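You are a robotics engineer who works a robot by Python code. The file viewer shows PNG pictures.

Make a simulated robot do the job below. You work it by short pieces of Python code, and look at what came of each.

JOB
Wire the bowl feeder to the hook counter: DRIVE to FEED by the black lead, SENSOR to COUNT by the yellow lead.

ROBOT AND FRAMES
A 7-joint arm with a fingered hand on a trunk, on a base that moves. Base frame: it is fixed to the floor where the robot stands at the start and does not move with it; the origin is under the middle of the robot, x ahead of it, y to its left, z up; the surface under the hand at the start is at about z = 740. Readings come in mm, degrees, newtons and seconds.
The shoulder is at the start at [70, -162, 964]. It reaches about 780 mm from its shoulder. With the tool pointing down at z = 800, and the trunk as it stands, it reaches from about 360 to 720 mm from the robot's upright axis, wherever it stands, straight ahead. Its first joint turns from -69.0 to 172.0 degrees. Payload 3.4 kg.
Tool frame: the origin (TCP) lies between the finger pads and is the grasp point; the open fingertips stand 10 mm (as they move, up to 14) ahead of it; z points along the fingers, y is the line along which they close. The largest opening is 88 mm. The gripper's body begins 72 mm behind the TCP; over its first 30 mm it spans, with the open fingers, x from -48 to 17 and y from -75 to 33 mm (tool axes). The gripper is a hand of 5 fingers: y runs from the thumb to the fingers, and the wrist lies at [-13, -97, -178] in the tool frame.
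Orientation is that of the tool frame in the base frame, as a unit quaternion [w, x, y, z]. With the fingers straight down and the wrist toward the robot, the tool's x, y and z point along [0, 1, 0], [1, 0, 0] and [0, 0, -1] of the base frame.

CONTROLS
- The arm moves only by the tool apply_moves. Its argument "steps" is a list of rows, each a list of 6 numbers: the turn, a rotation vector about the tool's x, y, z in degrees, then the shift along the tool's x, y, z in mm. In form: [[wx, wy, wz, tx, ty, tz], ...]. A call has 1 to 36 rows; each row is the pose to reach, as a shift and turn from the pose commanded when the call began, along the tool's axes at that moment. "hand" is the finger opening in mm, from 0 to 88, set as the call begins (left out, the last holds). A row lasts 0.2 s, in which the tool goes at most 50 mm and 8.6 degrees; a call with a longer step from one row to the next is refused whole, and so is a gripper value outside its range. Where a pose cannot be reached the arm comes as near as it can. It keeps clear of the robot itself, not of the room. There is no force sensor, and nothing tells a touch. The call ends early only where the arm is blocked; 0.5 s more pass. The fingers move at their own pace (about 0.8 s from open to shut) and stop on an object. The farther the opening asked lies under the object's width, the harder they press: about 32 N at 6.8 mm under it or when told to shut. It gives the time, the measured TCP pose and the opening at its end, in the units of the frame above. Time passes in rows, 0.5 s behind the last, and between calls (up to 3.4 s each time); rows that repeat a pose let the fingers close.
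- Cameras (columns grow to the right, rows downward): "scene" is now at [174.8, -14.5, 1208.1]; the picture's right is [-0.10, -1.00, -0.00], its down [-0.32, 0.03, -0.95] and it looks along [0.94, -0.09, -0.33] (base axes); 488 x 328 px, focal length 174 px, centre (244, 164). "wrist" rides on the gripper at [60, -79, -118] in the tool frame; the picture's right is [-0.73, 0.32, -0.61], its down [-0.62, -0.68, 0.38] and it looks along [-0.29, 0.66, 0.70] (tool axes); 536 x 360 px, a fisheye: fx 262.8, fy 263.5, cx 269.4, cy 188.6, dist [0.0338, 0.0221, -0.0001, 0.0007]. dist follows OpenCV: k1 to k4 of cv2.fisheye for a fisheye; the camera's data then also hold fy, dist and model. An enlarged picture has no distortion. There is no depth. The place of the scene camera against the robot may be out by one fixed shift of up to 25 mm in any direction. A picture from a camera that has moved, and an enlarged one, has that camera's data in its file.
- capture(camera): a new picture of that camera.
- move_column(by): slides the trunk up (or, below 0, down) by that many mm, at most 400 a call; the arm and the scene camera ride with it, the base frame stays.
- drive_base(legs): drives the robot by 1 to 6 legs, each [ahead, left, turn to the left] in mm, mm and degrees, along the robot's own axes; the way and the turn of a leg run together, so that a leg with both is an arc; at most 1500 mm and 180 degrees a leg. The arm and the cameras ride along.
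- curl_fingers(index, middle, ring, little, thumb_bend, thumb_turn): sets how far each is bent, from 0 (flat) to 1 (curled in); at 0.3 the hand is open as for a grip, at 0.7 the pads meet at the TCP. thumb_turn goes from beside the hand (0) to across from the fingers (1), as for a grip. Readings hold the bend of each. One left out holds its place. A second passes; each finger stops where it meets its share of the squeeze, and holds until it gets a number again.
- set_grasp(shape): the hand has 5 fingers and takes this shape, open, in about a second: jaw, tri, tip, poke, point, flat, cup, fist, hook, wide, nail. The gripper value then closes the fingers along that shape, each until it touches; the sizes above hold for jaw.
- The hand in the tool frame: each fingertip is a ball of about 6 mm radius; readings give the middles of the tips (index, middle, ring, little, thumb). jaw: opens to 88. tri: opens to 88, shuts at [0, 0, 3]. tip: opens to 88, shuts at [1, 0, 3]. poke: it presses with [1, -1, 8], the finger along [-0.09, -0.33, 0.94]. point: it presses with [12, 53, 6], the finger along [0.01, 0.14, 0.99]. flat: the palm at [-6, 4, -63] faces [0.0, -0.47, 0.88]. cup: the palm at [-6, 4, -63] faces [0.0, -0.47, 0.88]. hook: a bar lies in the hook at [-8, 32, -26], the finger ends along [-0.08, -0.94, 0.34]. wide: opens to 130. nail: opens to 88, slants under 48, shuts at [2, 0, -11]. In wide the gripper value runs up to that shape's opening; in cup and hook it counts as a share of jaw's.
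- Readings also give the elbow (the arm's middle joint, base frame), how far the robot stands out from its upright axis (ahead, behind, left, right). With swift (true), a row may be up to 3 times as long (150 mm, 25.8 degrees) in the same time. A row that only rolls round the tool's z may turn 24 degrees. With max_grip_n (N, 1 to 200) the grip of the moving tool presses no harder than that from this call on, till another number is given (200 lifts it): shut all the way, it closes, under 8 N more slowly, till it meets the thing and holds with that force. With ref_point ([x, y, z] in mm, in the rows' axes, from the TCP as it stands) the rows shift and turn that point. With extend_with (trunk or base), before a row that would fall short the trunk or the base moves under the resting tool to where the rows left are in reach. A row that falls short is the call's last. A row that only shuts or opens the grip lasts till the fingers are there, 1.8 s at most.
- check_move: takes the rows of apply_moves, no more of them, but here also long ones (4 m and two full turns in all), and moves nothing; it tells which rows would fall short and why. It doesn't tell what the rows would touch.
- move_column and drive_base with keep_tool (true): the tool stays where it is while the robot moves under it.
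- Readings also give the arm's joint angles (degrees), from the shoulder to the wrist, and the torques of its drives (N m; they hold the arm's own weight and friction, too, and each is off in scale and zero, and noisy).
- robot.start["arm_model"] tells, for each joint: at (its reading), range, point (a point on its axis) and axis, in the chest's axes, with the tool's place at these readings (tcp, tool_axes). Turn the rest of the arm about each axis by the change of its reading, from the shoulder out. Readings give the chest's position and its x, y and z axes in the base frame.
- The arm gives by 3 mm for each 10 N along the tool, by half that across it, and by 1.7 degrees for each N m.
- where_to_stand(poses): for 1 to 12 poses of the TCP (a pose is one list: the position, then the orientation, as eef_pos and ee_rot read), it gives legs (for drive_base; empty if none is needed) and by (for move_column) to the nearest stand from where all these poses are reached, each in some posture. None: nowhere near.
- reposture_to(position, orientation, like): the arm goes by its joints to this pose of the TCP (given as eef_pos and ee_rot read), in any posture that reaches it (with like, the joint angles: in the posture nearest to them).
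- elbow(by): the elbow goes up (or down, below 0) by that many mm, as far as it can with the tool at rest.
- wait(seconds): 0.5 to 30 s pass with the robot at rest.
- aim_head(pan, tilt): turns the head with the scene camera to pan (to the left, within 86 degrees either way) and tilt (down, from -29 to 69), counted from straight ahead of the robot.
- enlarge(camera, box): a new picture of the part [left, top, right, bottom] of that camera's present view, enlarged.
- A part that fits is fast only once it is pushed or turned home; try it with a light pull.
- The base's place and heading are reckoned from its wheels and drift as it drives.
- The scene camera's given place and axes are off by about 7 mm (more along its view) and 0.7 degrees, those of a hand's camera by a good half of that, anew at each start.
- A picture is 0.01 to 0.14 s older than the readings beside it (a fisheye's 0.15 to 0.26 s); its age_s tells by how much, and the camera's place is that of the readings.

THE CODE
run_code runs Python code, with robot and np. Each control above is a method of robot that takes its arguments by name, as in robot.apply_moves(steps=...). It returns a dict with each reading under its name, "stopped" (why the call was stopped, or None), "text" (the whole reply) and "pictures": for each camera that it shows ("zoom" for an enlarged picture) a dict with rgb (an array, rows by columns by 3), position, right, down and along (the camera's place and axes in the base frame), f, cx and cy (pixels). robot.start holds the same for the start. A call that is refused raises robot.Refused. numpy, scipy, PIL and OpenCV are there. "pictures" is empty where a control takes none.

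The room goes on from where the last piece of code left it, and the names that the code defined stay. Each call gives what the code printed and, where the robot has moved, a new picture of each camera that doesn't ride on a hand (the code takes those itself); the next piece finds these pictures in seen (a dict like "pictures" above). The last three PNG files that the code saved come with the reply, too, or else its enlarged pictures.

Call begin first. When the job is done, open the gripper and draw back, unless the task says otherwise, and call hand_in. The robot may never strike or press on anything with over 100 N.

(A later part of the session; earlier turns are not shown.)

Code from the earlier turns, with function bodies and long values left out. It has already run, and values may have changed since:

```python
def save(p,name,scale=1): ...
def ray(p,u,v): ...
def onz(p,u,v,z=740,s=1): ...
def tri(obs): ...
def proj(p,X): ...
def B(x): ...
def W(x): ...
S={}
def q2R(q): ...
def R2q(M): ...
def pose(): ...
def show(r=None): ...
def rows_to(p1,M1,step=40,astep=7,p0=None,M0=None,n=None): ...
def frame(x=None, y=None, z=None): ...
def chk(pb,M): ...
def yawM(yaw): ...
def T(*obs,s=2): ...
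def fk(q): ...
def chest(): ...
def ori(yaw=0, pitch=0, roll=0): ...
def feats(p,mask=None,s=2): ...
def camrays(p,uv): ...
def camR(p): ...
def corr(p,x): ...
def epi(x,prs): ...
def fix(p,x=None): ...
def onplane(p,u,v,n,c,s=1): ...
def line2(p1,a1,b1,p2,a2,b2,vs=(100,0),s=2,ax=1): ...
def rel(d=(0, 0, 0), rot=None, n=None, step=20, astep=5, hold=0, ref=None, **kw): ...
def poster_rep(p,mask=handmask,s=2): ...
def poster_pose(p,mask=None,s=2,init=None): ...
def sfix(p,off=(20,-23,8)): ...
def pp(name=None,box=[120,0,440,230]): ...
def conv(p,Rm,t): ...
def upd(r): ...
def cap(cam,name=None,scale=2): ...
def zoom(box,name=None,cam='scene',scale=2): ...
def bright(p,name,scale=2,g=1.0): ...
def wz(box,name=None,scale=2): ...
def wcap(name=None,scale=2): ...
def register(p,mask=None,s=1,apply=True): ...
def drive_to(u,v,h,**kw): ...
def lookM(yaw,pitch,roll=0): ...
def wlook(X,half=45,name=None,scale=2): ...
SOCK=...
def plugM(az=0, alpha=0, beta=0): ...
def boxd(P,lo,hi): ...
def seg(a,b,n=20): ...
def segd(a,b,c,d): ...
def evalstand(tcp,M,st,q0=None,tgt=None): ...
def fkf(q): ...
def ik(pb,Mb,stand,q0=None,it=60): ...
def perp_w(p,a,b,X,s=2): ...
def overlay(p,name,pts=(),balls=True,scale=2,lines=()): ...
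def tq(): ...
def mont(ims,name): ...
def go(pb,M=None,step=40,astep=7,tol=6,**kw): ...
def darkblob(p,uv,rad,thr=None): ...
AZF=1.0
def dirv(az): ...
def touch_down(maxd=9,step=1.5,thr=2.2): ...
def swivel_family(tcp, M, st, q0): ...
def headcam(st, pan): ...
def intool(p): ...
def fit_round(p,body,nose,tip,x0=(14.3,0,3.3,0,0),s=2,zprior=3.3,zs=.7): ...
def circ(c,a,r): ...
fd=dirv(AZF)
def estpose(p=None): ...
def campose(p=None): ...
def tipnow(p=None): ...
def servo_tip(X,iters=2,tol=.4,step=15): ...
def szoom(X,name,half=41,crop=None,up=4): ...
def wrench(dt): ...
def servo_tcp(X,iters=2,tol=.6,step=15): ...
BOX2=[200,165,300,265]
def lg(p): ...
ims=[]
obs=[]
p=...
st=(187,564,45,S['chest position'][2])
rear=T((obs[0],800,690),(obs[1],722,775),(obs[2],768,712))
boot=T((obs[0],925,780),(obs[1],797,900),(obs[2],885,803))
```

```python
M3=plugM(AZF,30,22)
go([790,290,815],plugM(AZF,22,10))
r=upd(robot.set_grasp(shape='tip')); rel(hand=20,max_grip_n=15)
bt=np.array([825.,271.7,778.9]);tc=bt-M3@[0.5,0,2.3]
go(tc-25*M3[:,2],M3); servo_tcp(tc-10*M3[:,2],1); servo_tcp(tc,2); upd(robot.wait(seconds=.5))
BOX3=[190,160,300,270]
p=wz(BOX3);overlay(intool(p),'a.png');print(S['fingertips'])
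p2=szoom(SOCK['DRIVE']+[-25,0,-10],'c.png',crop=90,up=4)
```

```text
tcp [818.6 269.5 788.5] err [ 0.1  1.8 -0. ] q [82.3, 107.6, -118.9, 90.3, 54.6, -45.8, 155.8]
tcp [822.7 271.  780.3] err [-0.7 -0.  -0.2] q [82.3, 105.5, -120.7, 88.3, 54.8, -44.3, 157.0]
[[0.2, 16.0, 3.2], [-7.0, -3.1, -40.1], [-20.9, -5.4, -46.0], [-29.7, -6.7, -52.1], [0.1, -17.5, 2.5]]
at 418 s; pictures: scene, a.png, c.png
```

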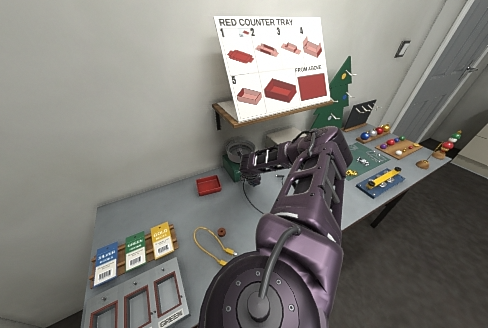

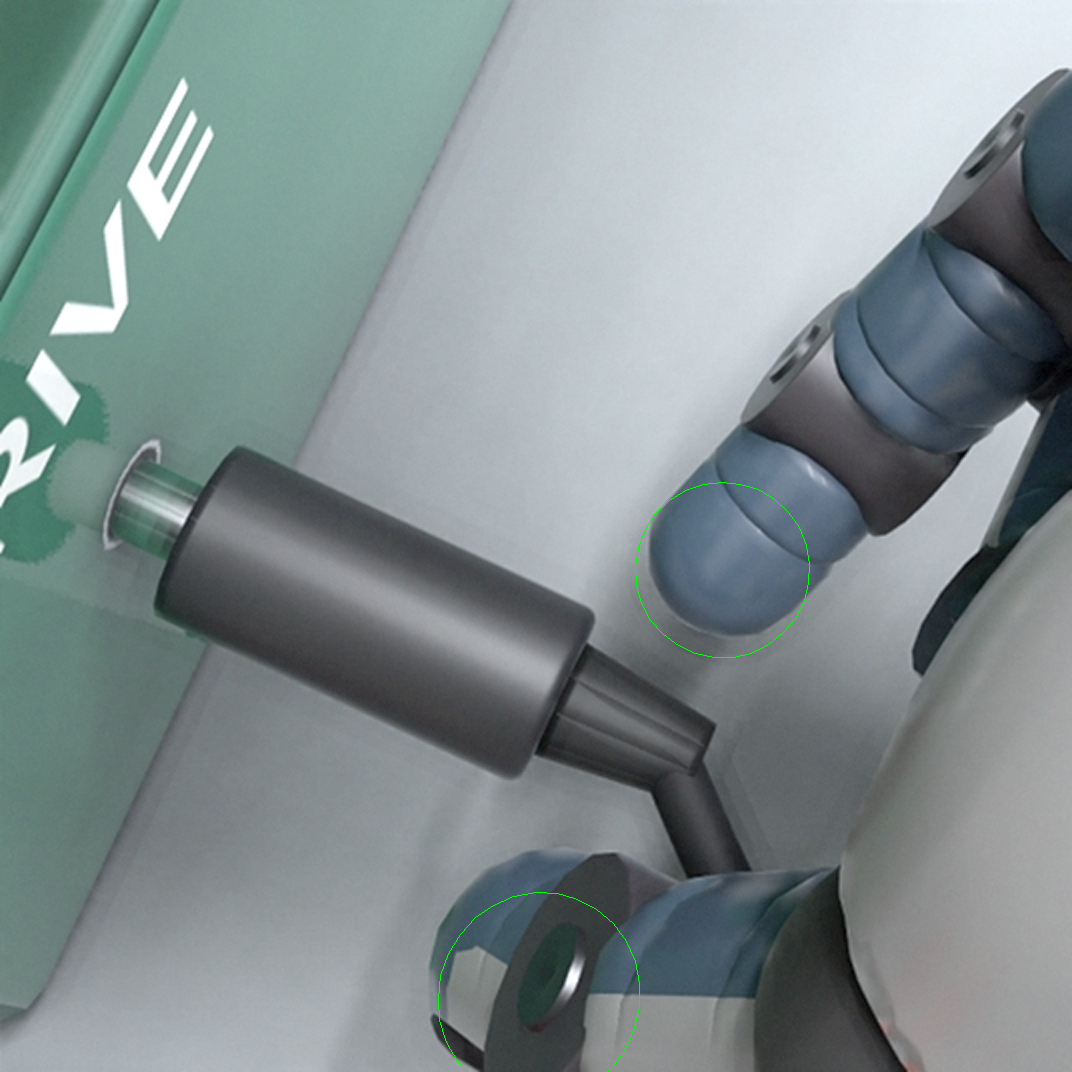

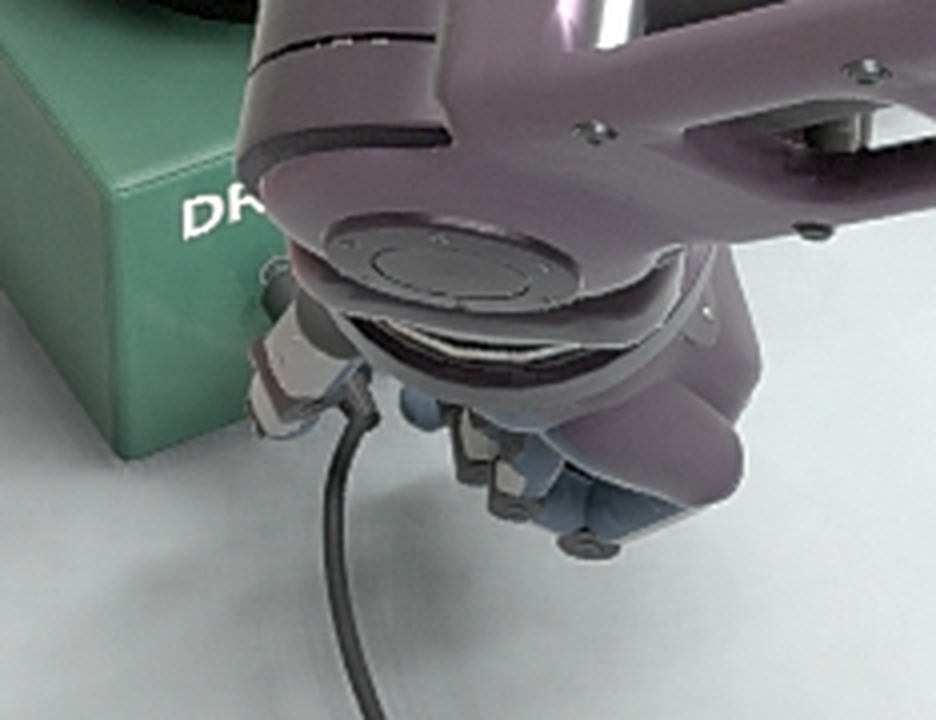

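```python
t0=tq();u0=campose(p)[0]
rel(hand=0,max_grip_n=15,hold=2);p=wz(BOX3);ims=[p['rgb']];lg(p)
rel([1,-1.5,1.5],n=2);p=wz(BOX3);ims.append(p['rgb']);lg(p)
rel(3*fd,n=2);p=wz(BOX3);ims.append(p['rgb']);lg(p)
mont(ims,'a.png')
```

```text
[ 0.7 -1.8  1.4] [-0.1 -2.4 -0.1  1.1  0.1  0.4 -0.1] F [-2.2 -2.   4.3] [2.0, 3.7, 1.6] [-7.1, -2.3, -45.6] [-0.6, -0.6, 0.5]
[ 1.7 -1.8  2.7] [ 2.4 -2.5  4.9 -1.8 -1.1  1.3  0.4] F [-11.7   0.3  -3.9] [3.4, 4.2, 3.1] [-7.4, -3.6, -46.5] [-0.8, -0.1, 1.5]
[ 1.2 -3.4  2.7] [ 1.4 -3.5  3.6 -1.5 -0.7  1.1  0.3] F [-10.8  -0.3   0.9] [1.6, 4.2, 3.3] [-7.2, -3.0, -44.4] [-2.3, -0.6, 0.5]
at 422 s; pictures: scene, a.png
```

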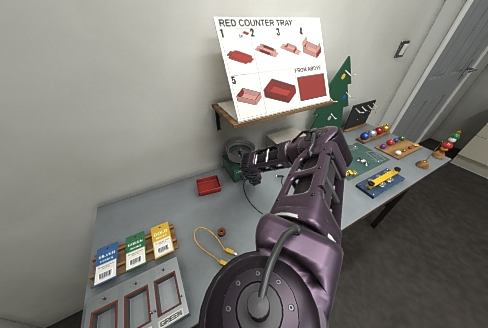

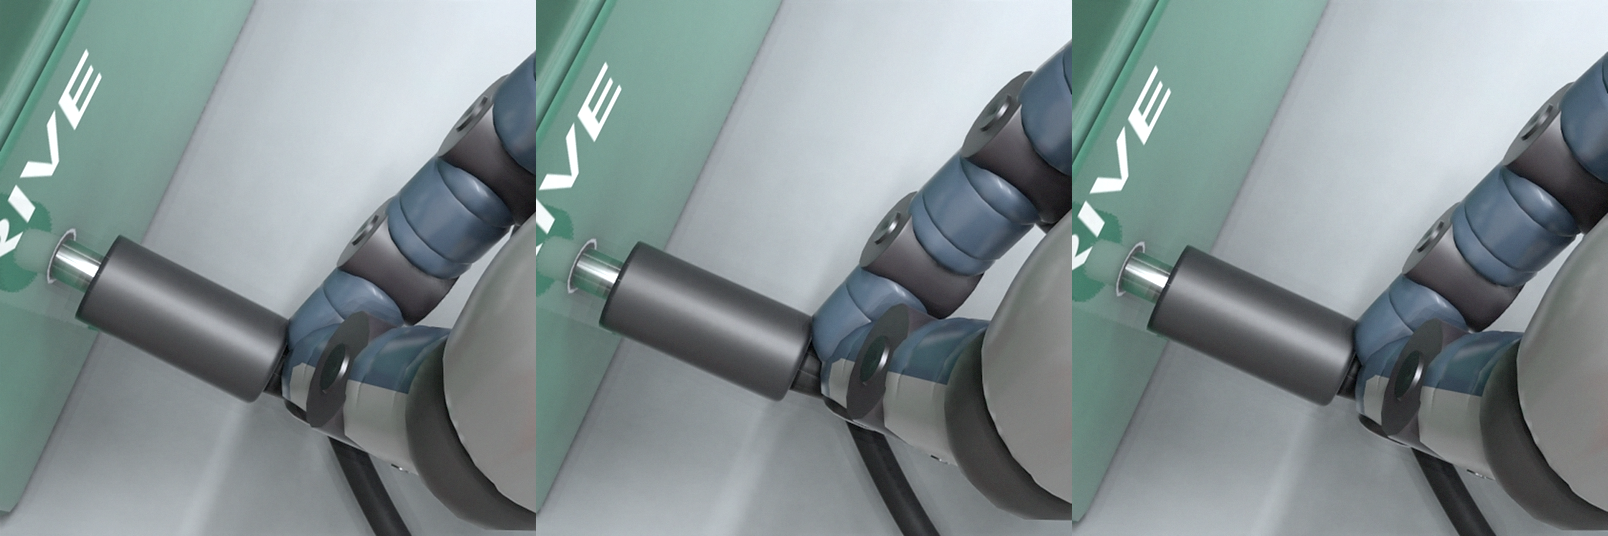

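```python
ims=[]
for d in ([2,0.7,-1],[2,.3,0],[2,.3,0]):
    rel(d,n=2);p=wz(BOX3);ims.append(p['rgb']);Fw=lg(p)
mont(ims,'a.png')
overlay(intool(p),'b.png')
```

```text
[ 0.1 -2.1  1.7] [ 2.4 -5.1  4.4 -1.4 -0.8  1.4  0.4] F [-13.3  -1.1   1.2] [0.2, 3.5, 3.2] [-7.2, -3.0, -44.4] [-2.3, -0.6, 0.5]
[ 1.7 -5.   0.7] [ 3.3 -6.1  6.7 -2.6 -1.4  2.1  0.5] F [-19.6  -0.6   0.2] [0.2, 3.5, 3.2] [-7.2, -3.0, -44.4] [-2.3, -0.6, 0.5]
[ 6.6 -4.6  2.6] [ 1.8 -5.9  2.6  0.2 -0.3  1.4  0.1] F [-11.6  -3.2   6.5] [1.0, 4.9, 3.2] [-7.2, -3.0, -44.4] [-4.8, -2.0, 1.0]
at 424 s; pictures: scene, a.png, b.png
```

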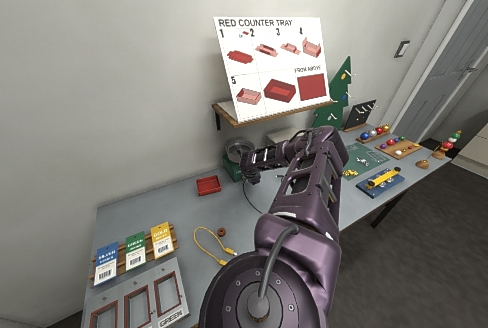

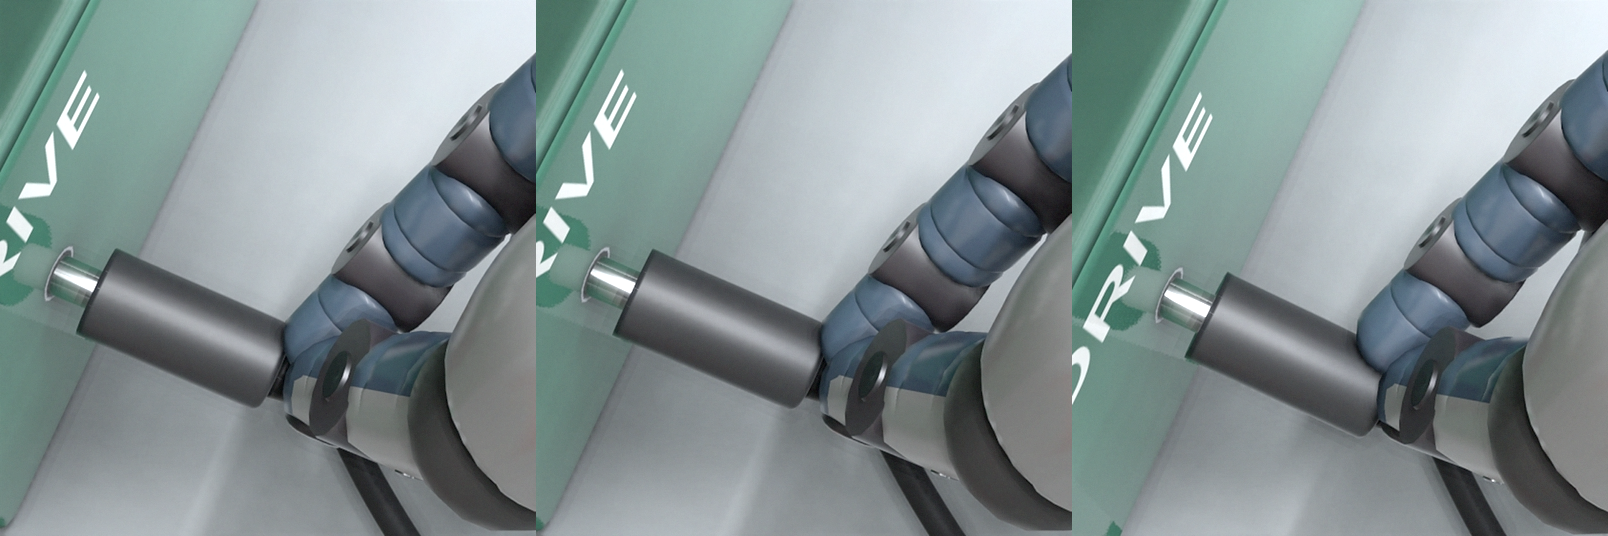

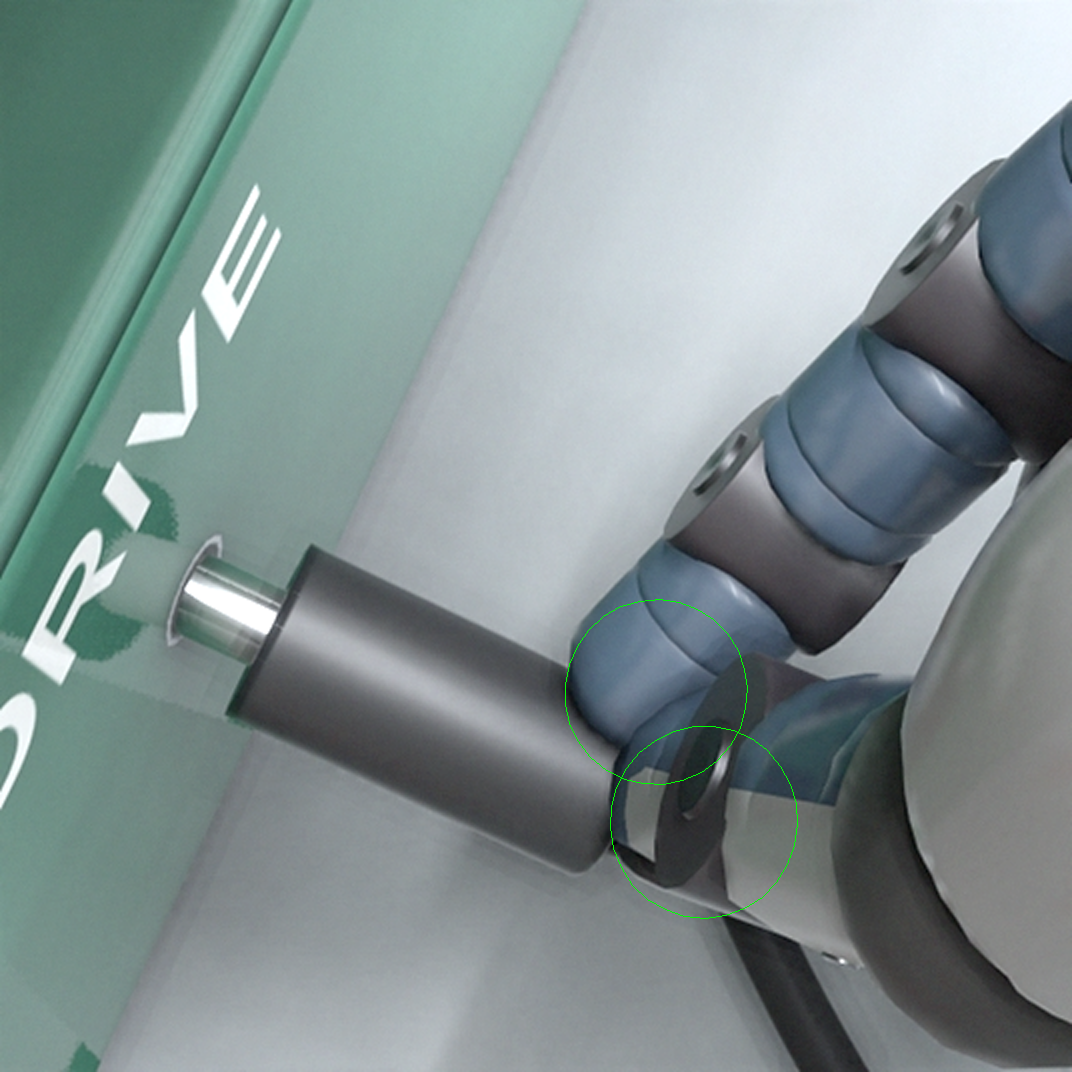

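```python
rel([-10,0,0],n=2); rel(hand=22)
bt=np.array([842.,270.8,779.5]);tc=bt-M3@[0.5,0,1.0]
servo_tcp(tc,3); upd(robot.wait(seconds=.5))
p=wz(BOX3);overlay(intool(p),'a.png',scale=1.5);t0=tq();u0=campose(p)[0]
rel(hand=0,max_grip_n=10,hold=2);p=wz(BOX3);ims=[p['rgb']];lg(p)
for i in range(3):
    rel(-1.5*fd,n=2);p=wz(BOX3);ims.append(p['rgb']);lg(p)
mont([ims[0],ims[2],ims[3]],'b.png')
```

```text
tcp [840.7 271.2 781.2] err [-0.4  0.6  1.1] q [81.8, 102.7, -120.3, 83.7, 58.3, -43.1, 154.3]
[-0.3 -0.1  0.4] [ 0.8 -2.1  1.4  0.4 -0.   0.4 -0. ] F [-0.9 -2.1 -1.6] [0.5, 8.6, 3.7] [-7.4, -2.0, -48.6] [-0.4, -10.6, 2.3]
[-1.4 -0.3 -0.6] [ 0.4 -0.7  1.7  0.6 -0.1  0.4 -0.1] F [ 1.9 -2.4 -5.4] [0.5, 8.6, 3.7] [-7.4, -2.0, -48.6] [-0.4, -10.6, 2.3]
[-1.1 -0.2 -0.1] [-0.4 -0.4 -0.   0.8  0.1  0.1 -0.2] F [ 1.4 -1.6  0.1] [0.5, 8.6, 3.7] [-7.4, -2.0, -48.6] [1.7, -11.4, 1.4]
[-4.1 -1.2 -0.2] [-0.2 -1.   0.1  0.   0.   0.2 -0. ] F [-1.8 -0.5  2.3] [0.5, 8.6, 3.7] [-7.4, -2.0, -48.6] [1.7, -11.4, 1.4]
at 433 s; pictures: scene, a.png, b.png
```

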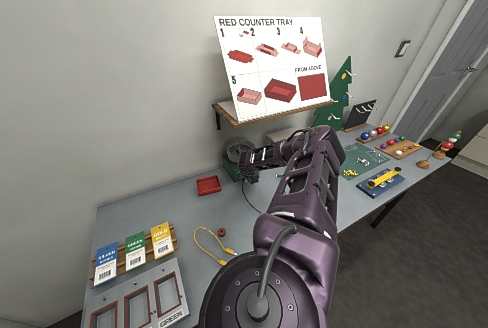

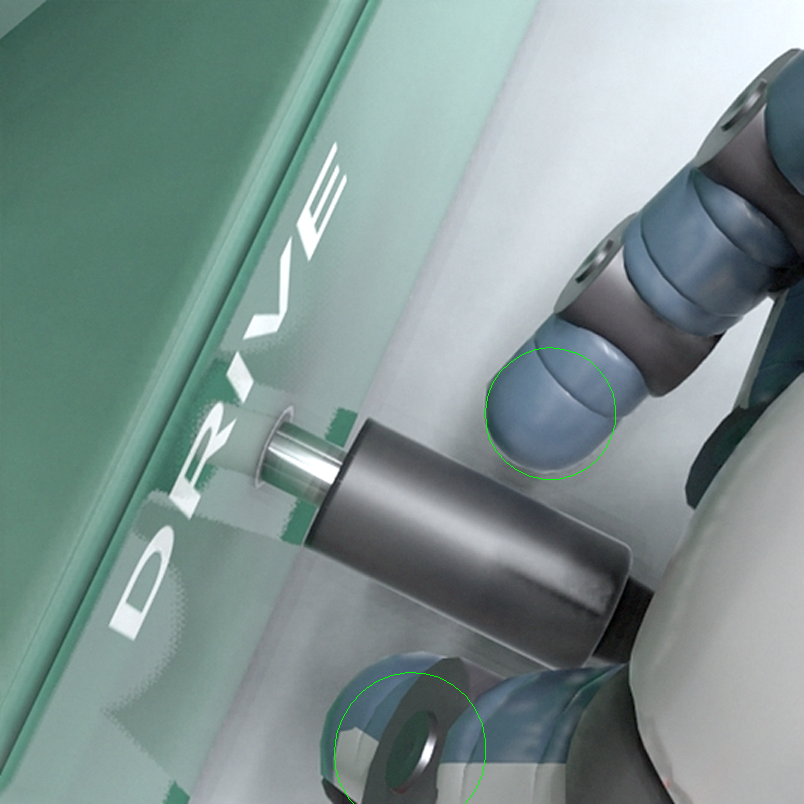

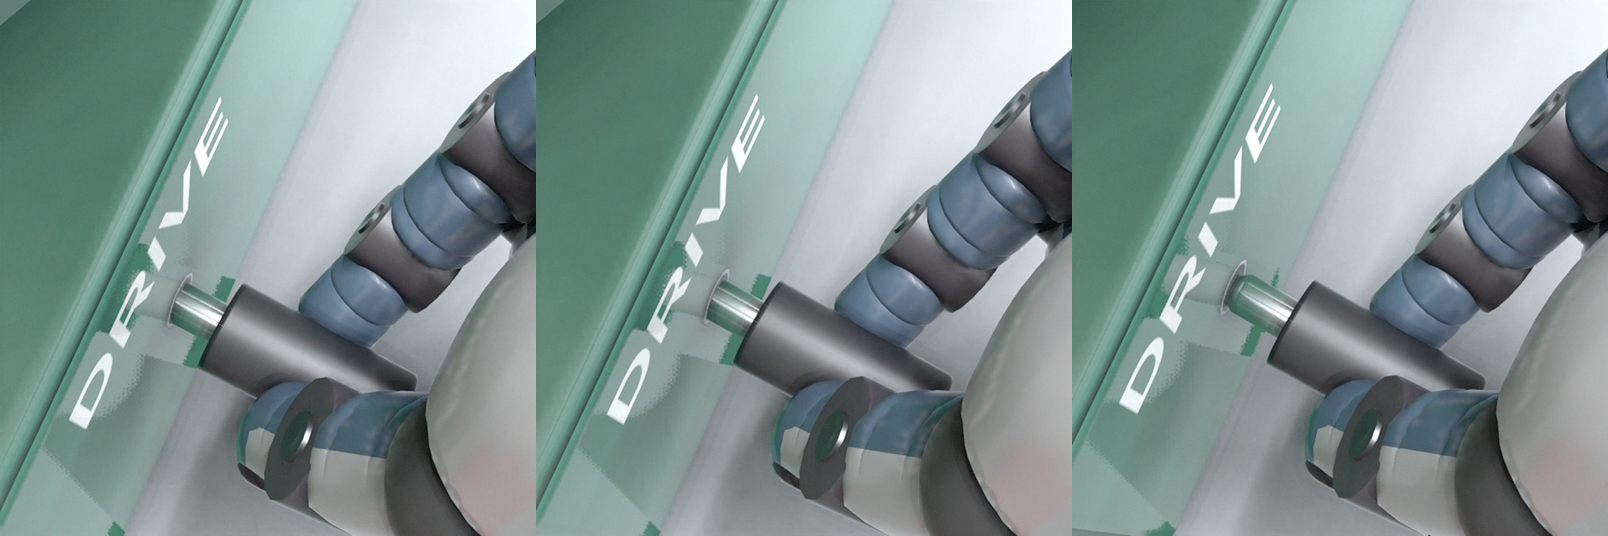

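```python
upd(robot.wait(seconds=.5))
BOX4=[205,185,295,275]
p=wz(BOX4);bright(p,'a.png',2)
overlay(p,'b.png',[SOCK['DRIVE']],balls=False,lines=[[SOCK['DRIVE']-40*fd,SOCK['DRIVE']],circ(SOCK['DRIVE'],fd,4),circ(SOCK['DRIVE']-8.5*fd,fd,6),circ(SOCK['DRIVE']-34*fd,fd,6)])
print(campose(p)[0],pose()[0])
```

```text
[836.7 270.1 781.1] [837.1 272.5 781.2]
at 433 s; pictures: scene, a.png, b.png
```

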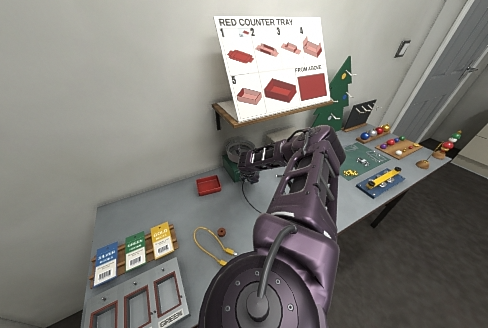

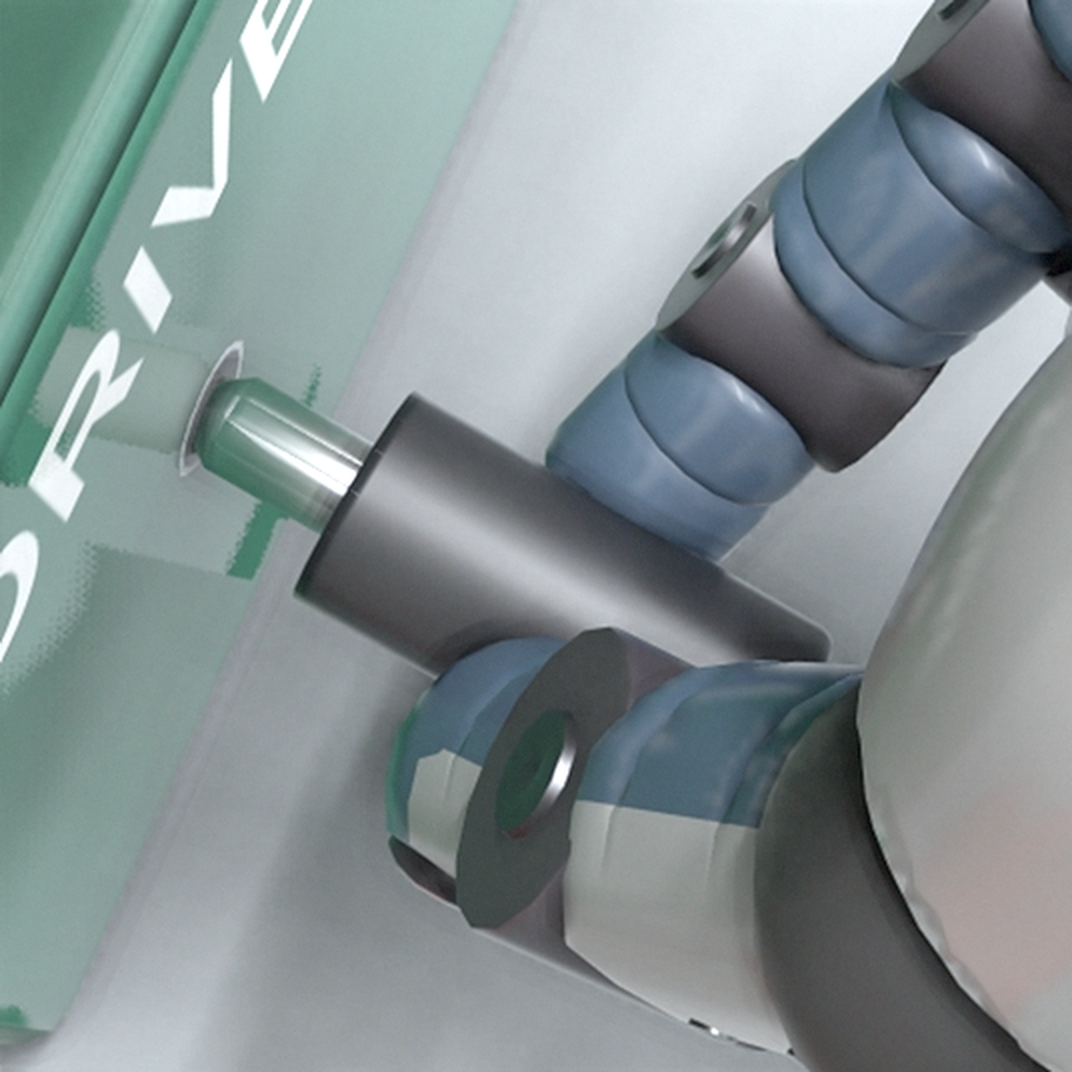

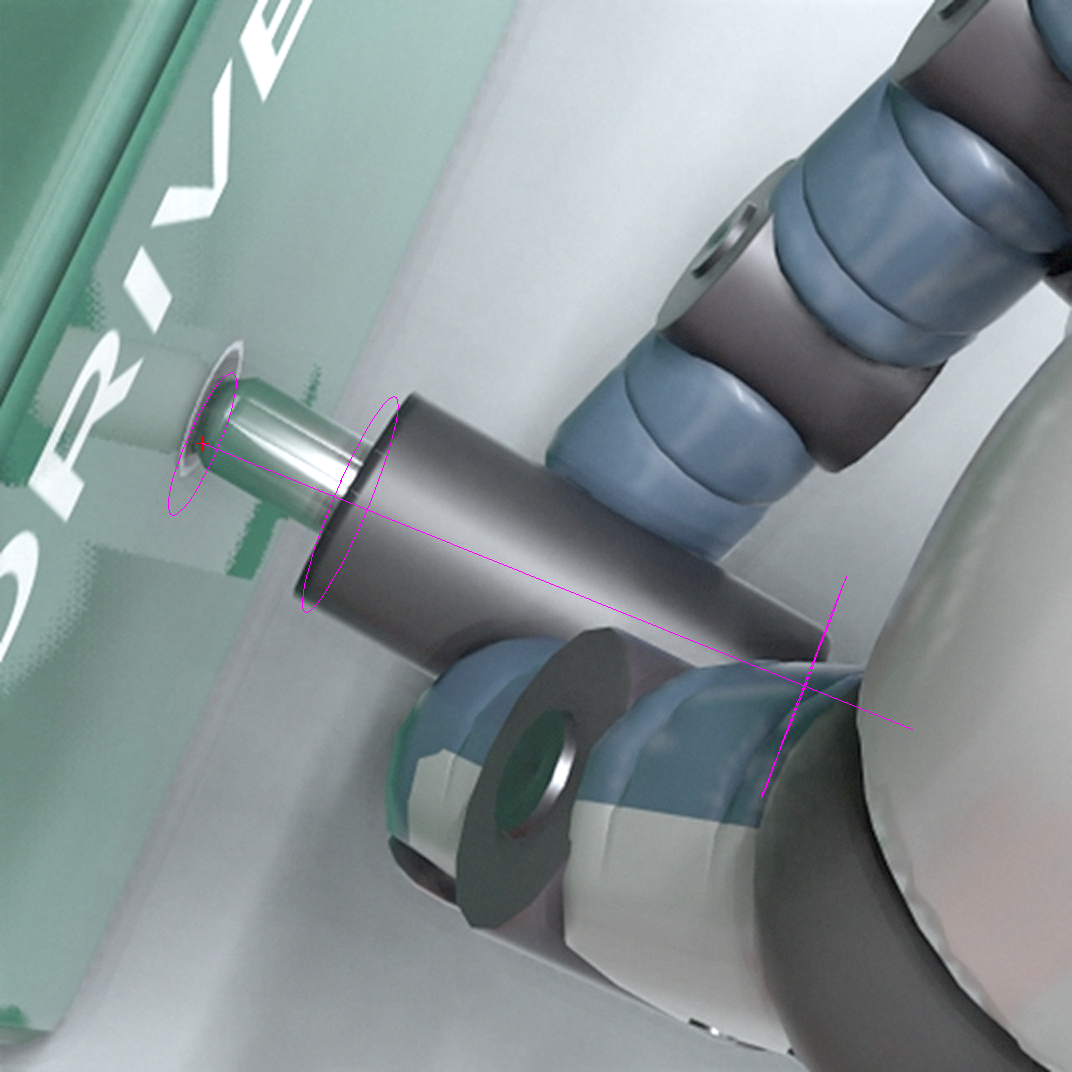

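```python
def axis_overlay(p,ring,name,X=None,scale=2,d=None,L=(4.5,30)):
    # draw the socket axis through the ring seen at pixel `ring` (2x coords)
    X=SOCK['DRIVE'] if X is None else X; d=fd if d is None else d
    c=onz(p,ring[0],ring[1],X[2],2)
    overlay(p,name,[c],balls=False,scale=scale,lines=[[c-40*d,c]]+[circ(c-l*d,d,6) for l in L]);return c
ims=[]
for d in ([2.5,-1.5,0],[1.5,-1.8,0.3]):
    rel(d,n=2);p=wz(BOX4);ims.append(p['rgb']);lg(p)
mont(ims,'a.png'); bright(p,'b.png',2)
```

```text
[-1.4 -1.6 -1.1] [ 0.2 -1.6  1.5 -0.6 -0.1  0.5 -0. ] F [-3.2 -0.9  0.2] [0.5, 8.6, 3.7] [-7.4, -2.0, -48.6] [0.3, -11.2, 1.7]
[-0.7 -4.5 -0.7] [ 0.8 -1.7  1.9 -0.5 -0.2  0.6  0. ] F [-3.4 -1.  -1.2] [0.5, 8.6, 3.7] [-7.4, -2.0, -48.6] [-0.6, -10.3, 1.7]
at 435 s; pictures: scene, a.png, b.png
```

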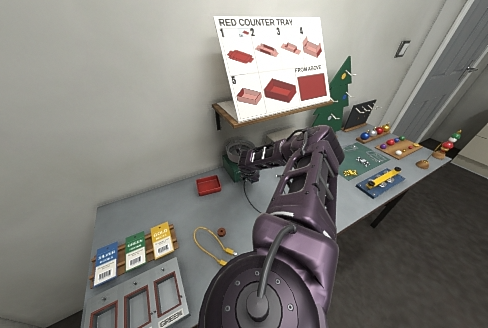

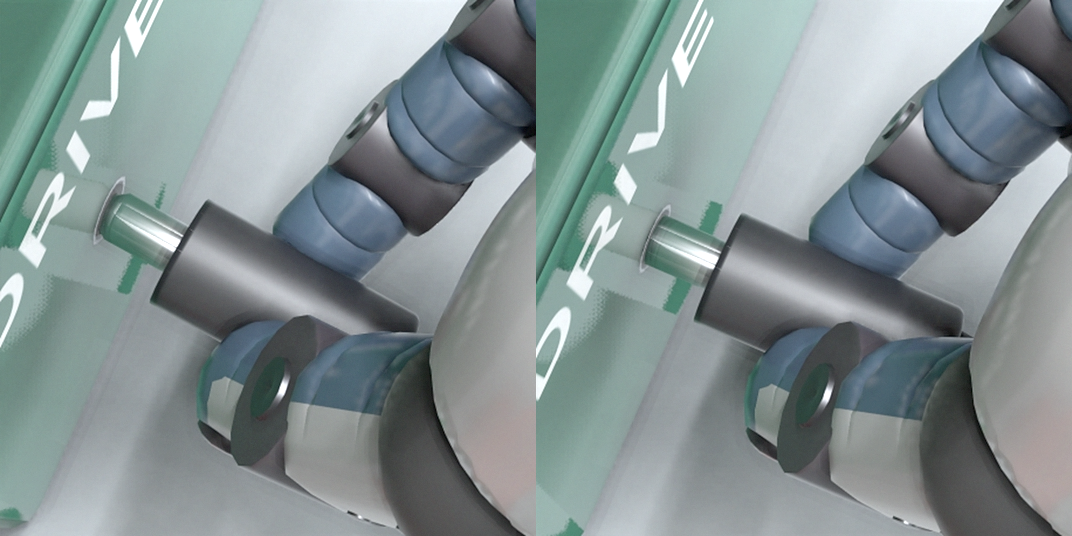

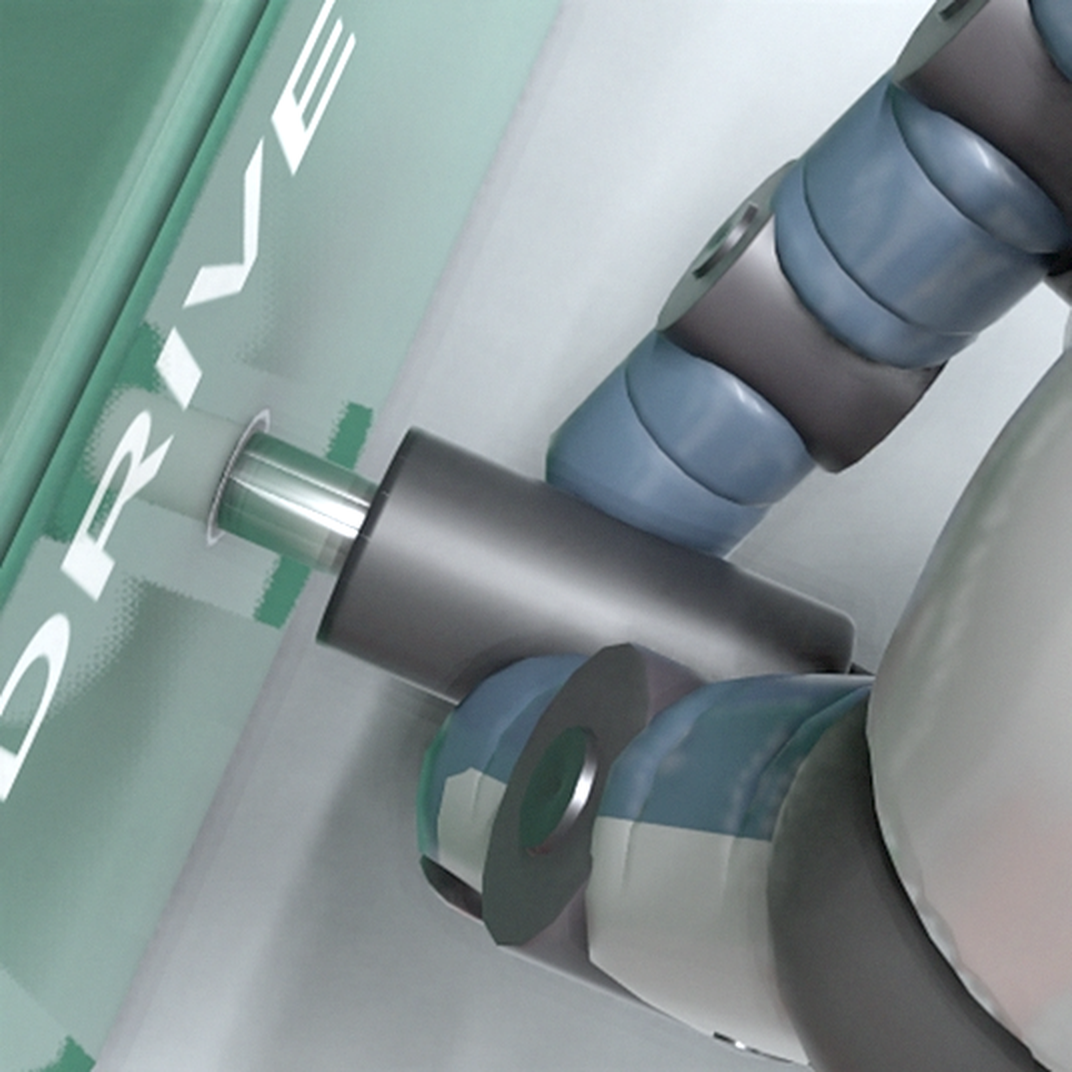

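```python
ims=[]
for d in ([0.5,0.3,2],[2,0,0],[2,0.3,0]):
    rel(d,n=2);p=wz(BOX4);ims.append(p['rgb']);lg(p)
mont(ims,'a.png'); bright(p,'b.png',2)
```

```text
[-0.3 -2.   0.9] [ 1.1 -1.7  2.4 -0.4 -0.2  0.6  0. ] F [-2.  -1.6 -3.9] [0.5, 8.6, 3.7] [-7.4, -2.0, -48.6] [-0.6, -10.3, 1.7]
[ 0.3 -4.   2.1] [ 1.2 -2.4  2.7 -1.2 -0.3  0.9  0.1] F [-6.5 -0.9 -0.6] [0.5, 8.6, 3.7] [-7.4, -2.0, -48.6] [-0.6, -10.3, 1.7]
[ 2.3 -3.   1.4] [ 2.1 -2.6  3.7 -1.  -0.4  0.9  0.1] F [-5.1 -1.7 -5. ] [0.5, 8.6, 3.7] [-7.4, -2.0, -48.6] [-0.6, -10.3, 1.7]
at 437 s; pictures: scene, a.png, b.png
```

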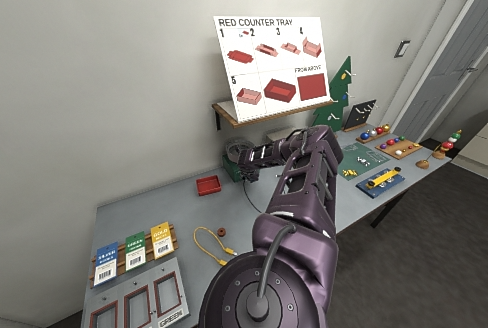

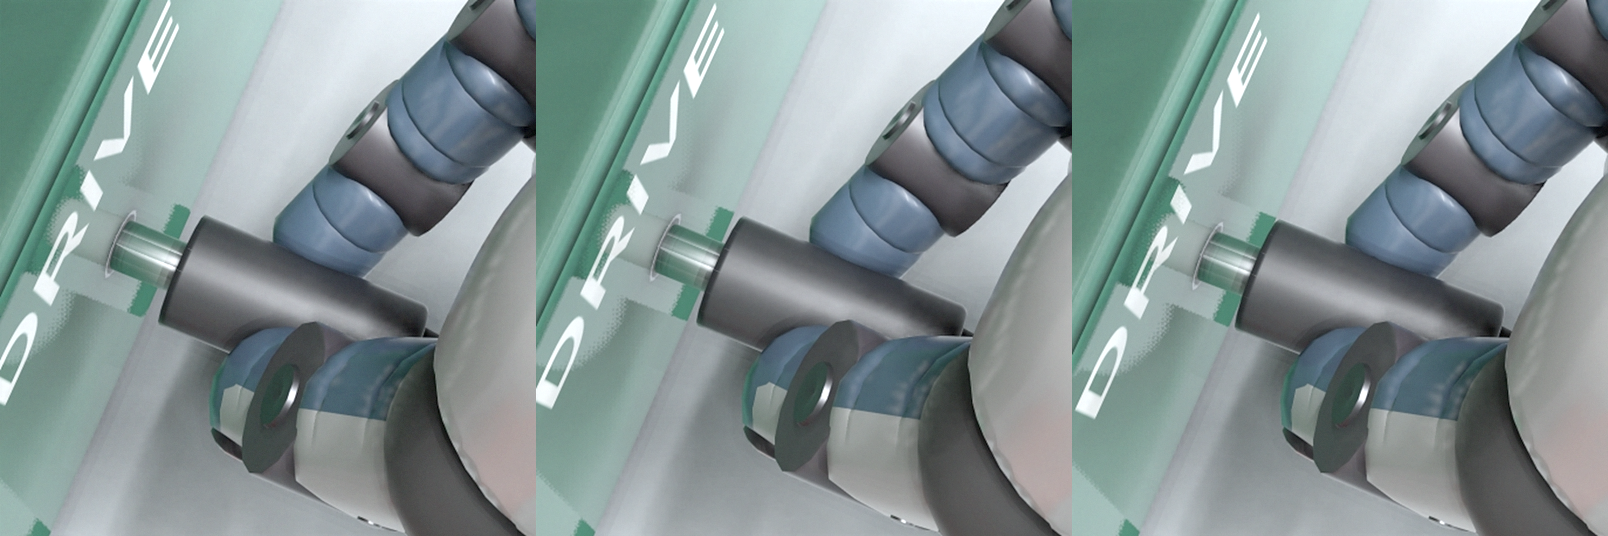

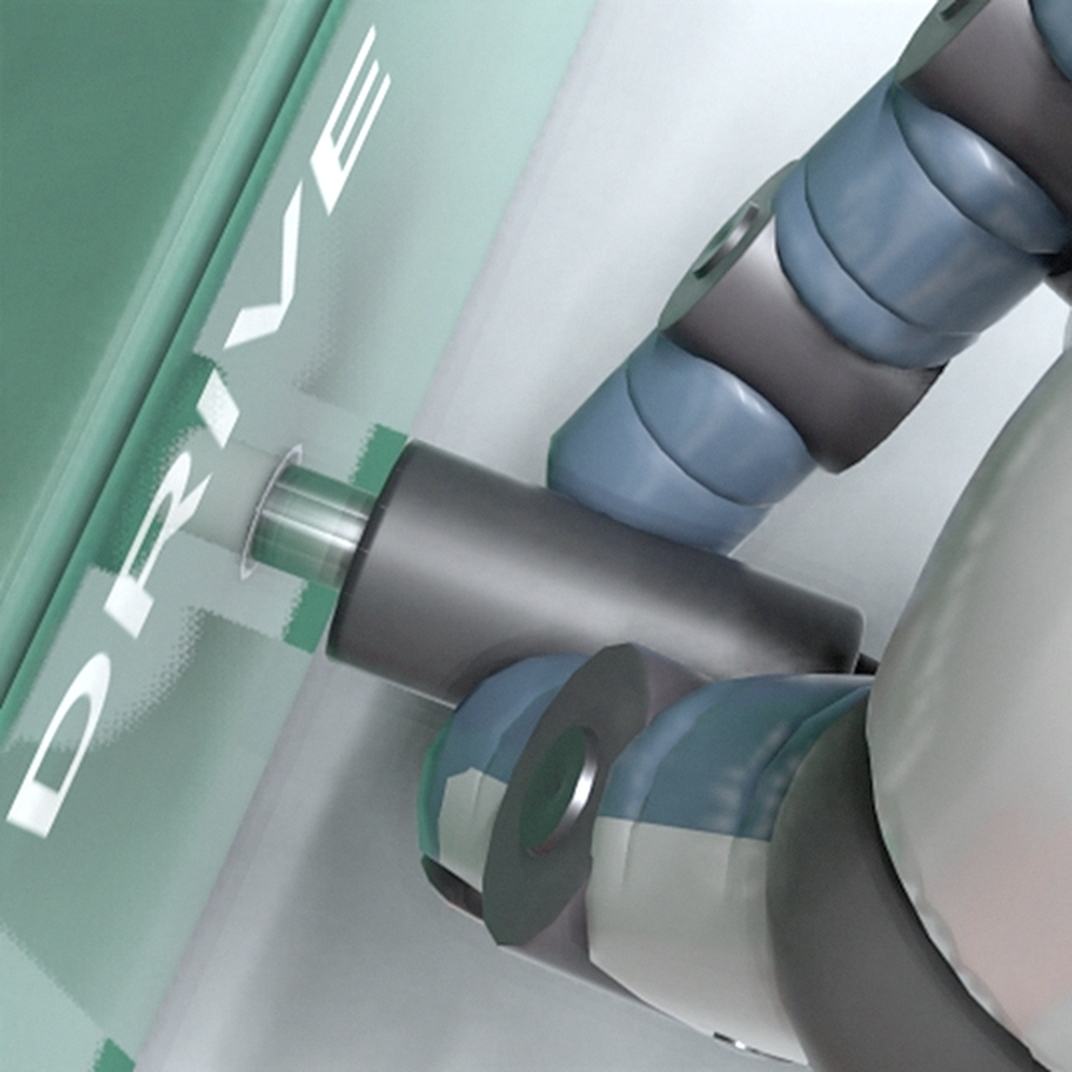

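```python
ims=[]
rel(hand=0,max_grip_n=16)
for d in ([1.5,0.7,0.3],[1.5,0.3,0],[1.5,0.3,0]):
    rel(d,n=2);p=wz(BOX4);ims.append(p['rgb']);lg(p)
mont(ims,'a.png'); bright(p,'b.png',2)
```

```text
[ 1.3 -3.2  2.2] [ 2.4 -3.4  4.5 -1.3 -0.5  1.2  0.2] F [-7.1 -2.1 -5. ] [0.5, 8.6, 3.7] [-7.4, -2.0, -48.6] [-0.6, -10.3, 1.7]
[ 4.3 -3.3  1.4] [ 2.6 -4.6  4.5 -1.4 -0.6  1.6  0.4] F [-12.3  -1.6  -0.2] [0.5, 8.6, 3.7] [-7.4, -2.0, -48.6] [-0.6, -10.3, 1.7]
[ 4.4 -3.3  2.2] [ 3.2 -4.8  5.5 -1.3 -0.7  1.6  0.2] F [-9.8 -2.7 -5. ] [0.5, 8.6, 3.7] [-7.4, -2.0, -48.6] [-0.6, -9.0, 1.8]
at 440 s; pictures: scene, a.png, b.png
```

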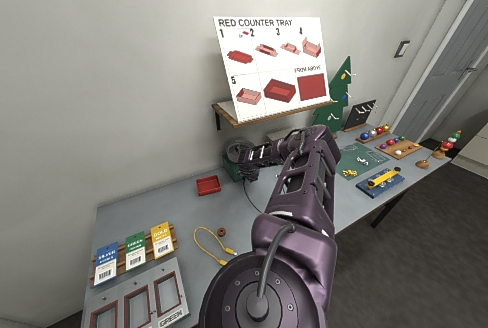

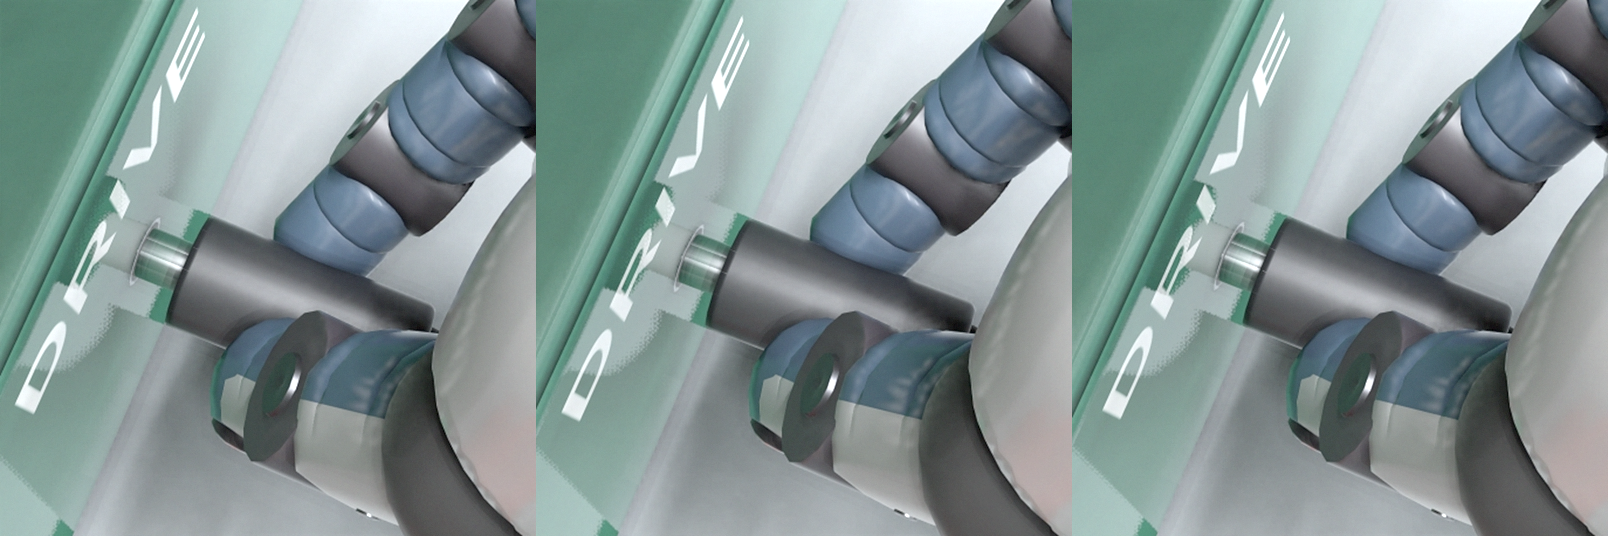

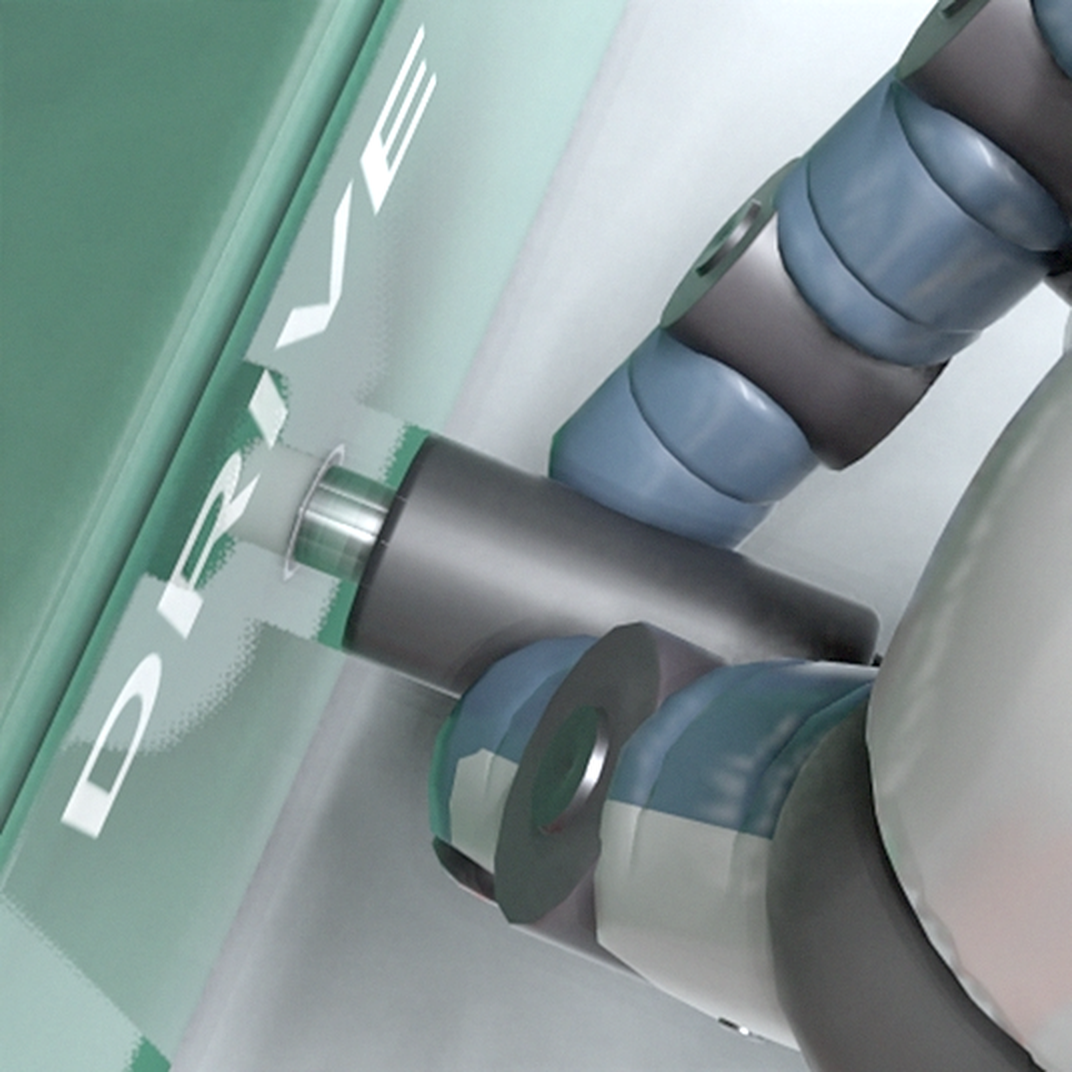

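```python
ims=[]
rel(hand=0,max_grip_n=22)
for d in ([1.5,0.5,0],[1.5,0.5,0],[1.5,0.5,0]):
    rel(d,n=2);p=wz(BOX4);ims.append(p['rgb']);lg(p)
mont(ims,'a.png'); bright(p,'b.png',2)
```

```text
[ 7.1 -1.8  2.3] [ 3.2 -3.8  4.8 -1.  -0.7  1.4  0.2] F [-8.2 -2.4 -5.5] [0.5, 8.6, 3.7] [-7.4, -2.0, -48.6] [1.2, -8.7, 1.7]
[ 7.5 -1.9  2. ] [ 2.8 -5.6  5.1 -1.1 -0.6  1.7  0.4] F [-12.1  -2.8  -1.3] [0.5, 8.6, 3.7] [-7.4, -2.0, -48.6] [-0.3, -9.2, 1.9]
[ 8.7 -3.   1.9] [ 3.4 -6.5  5.4 -1.4 -0.7  2.   0.3] F [-14.9  -3.    0.6] [0.5, 8.6, 3.7] [-7.4, -2.0, -48.6] [-0.3, -9.2, 1.9]
at 443 s; pictures: scene, a.png, b.png
```

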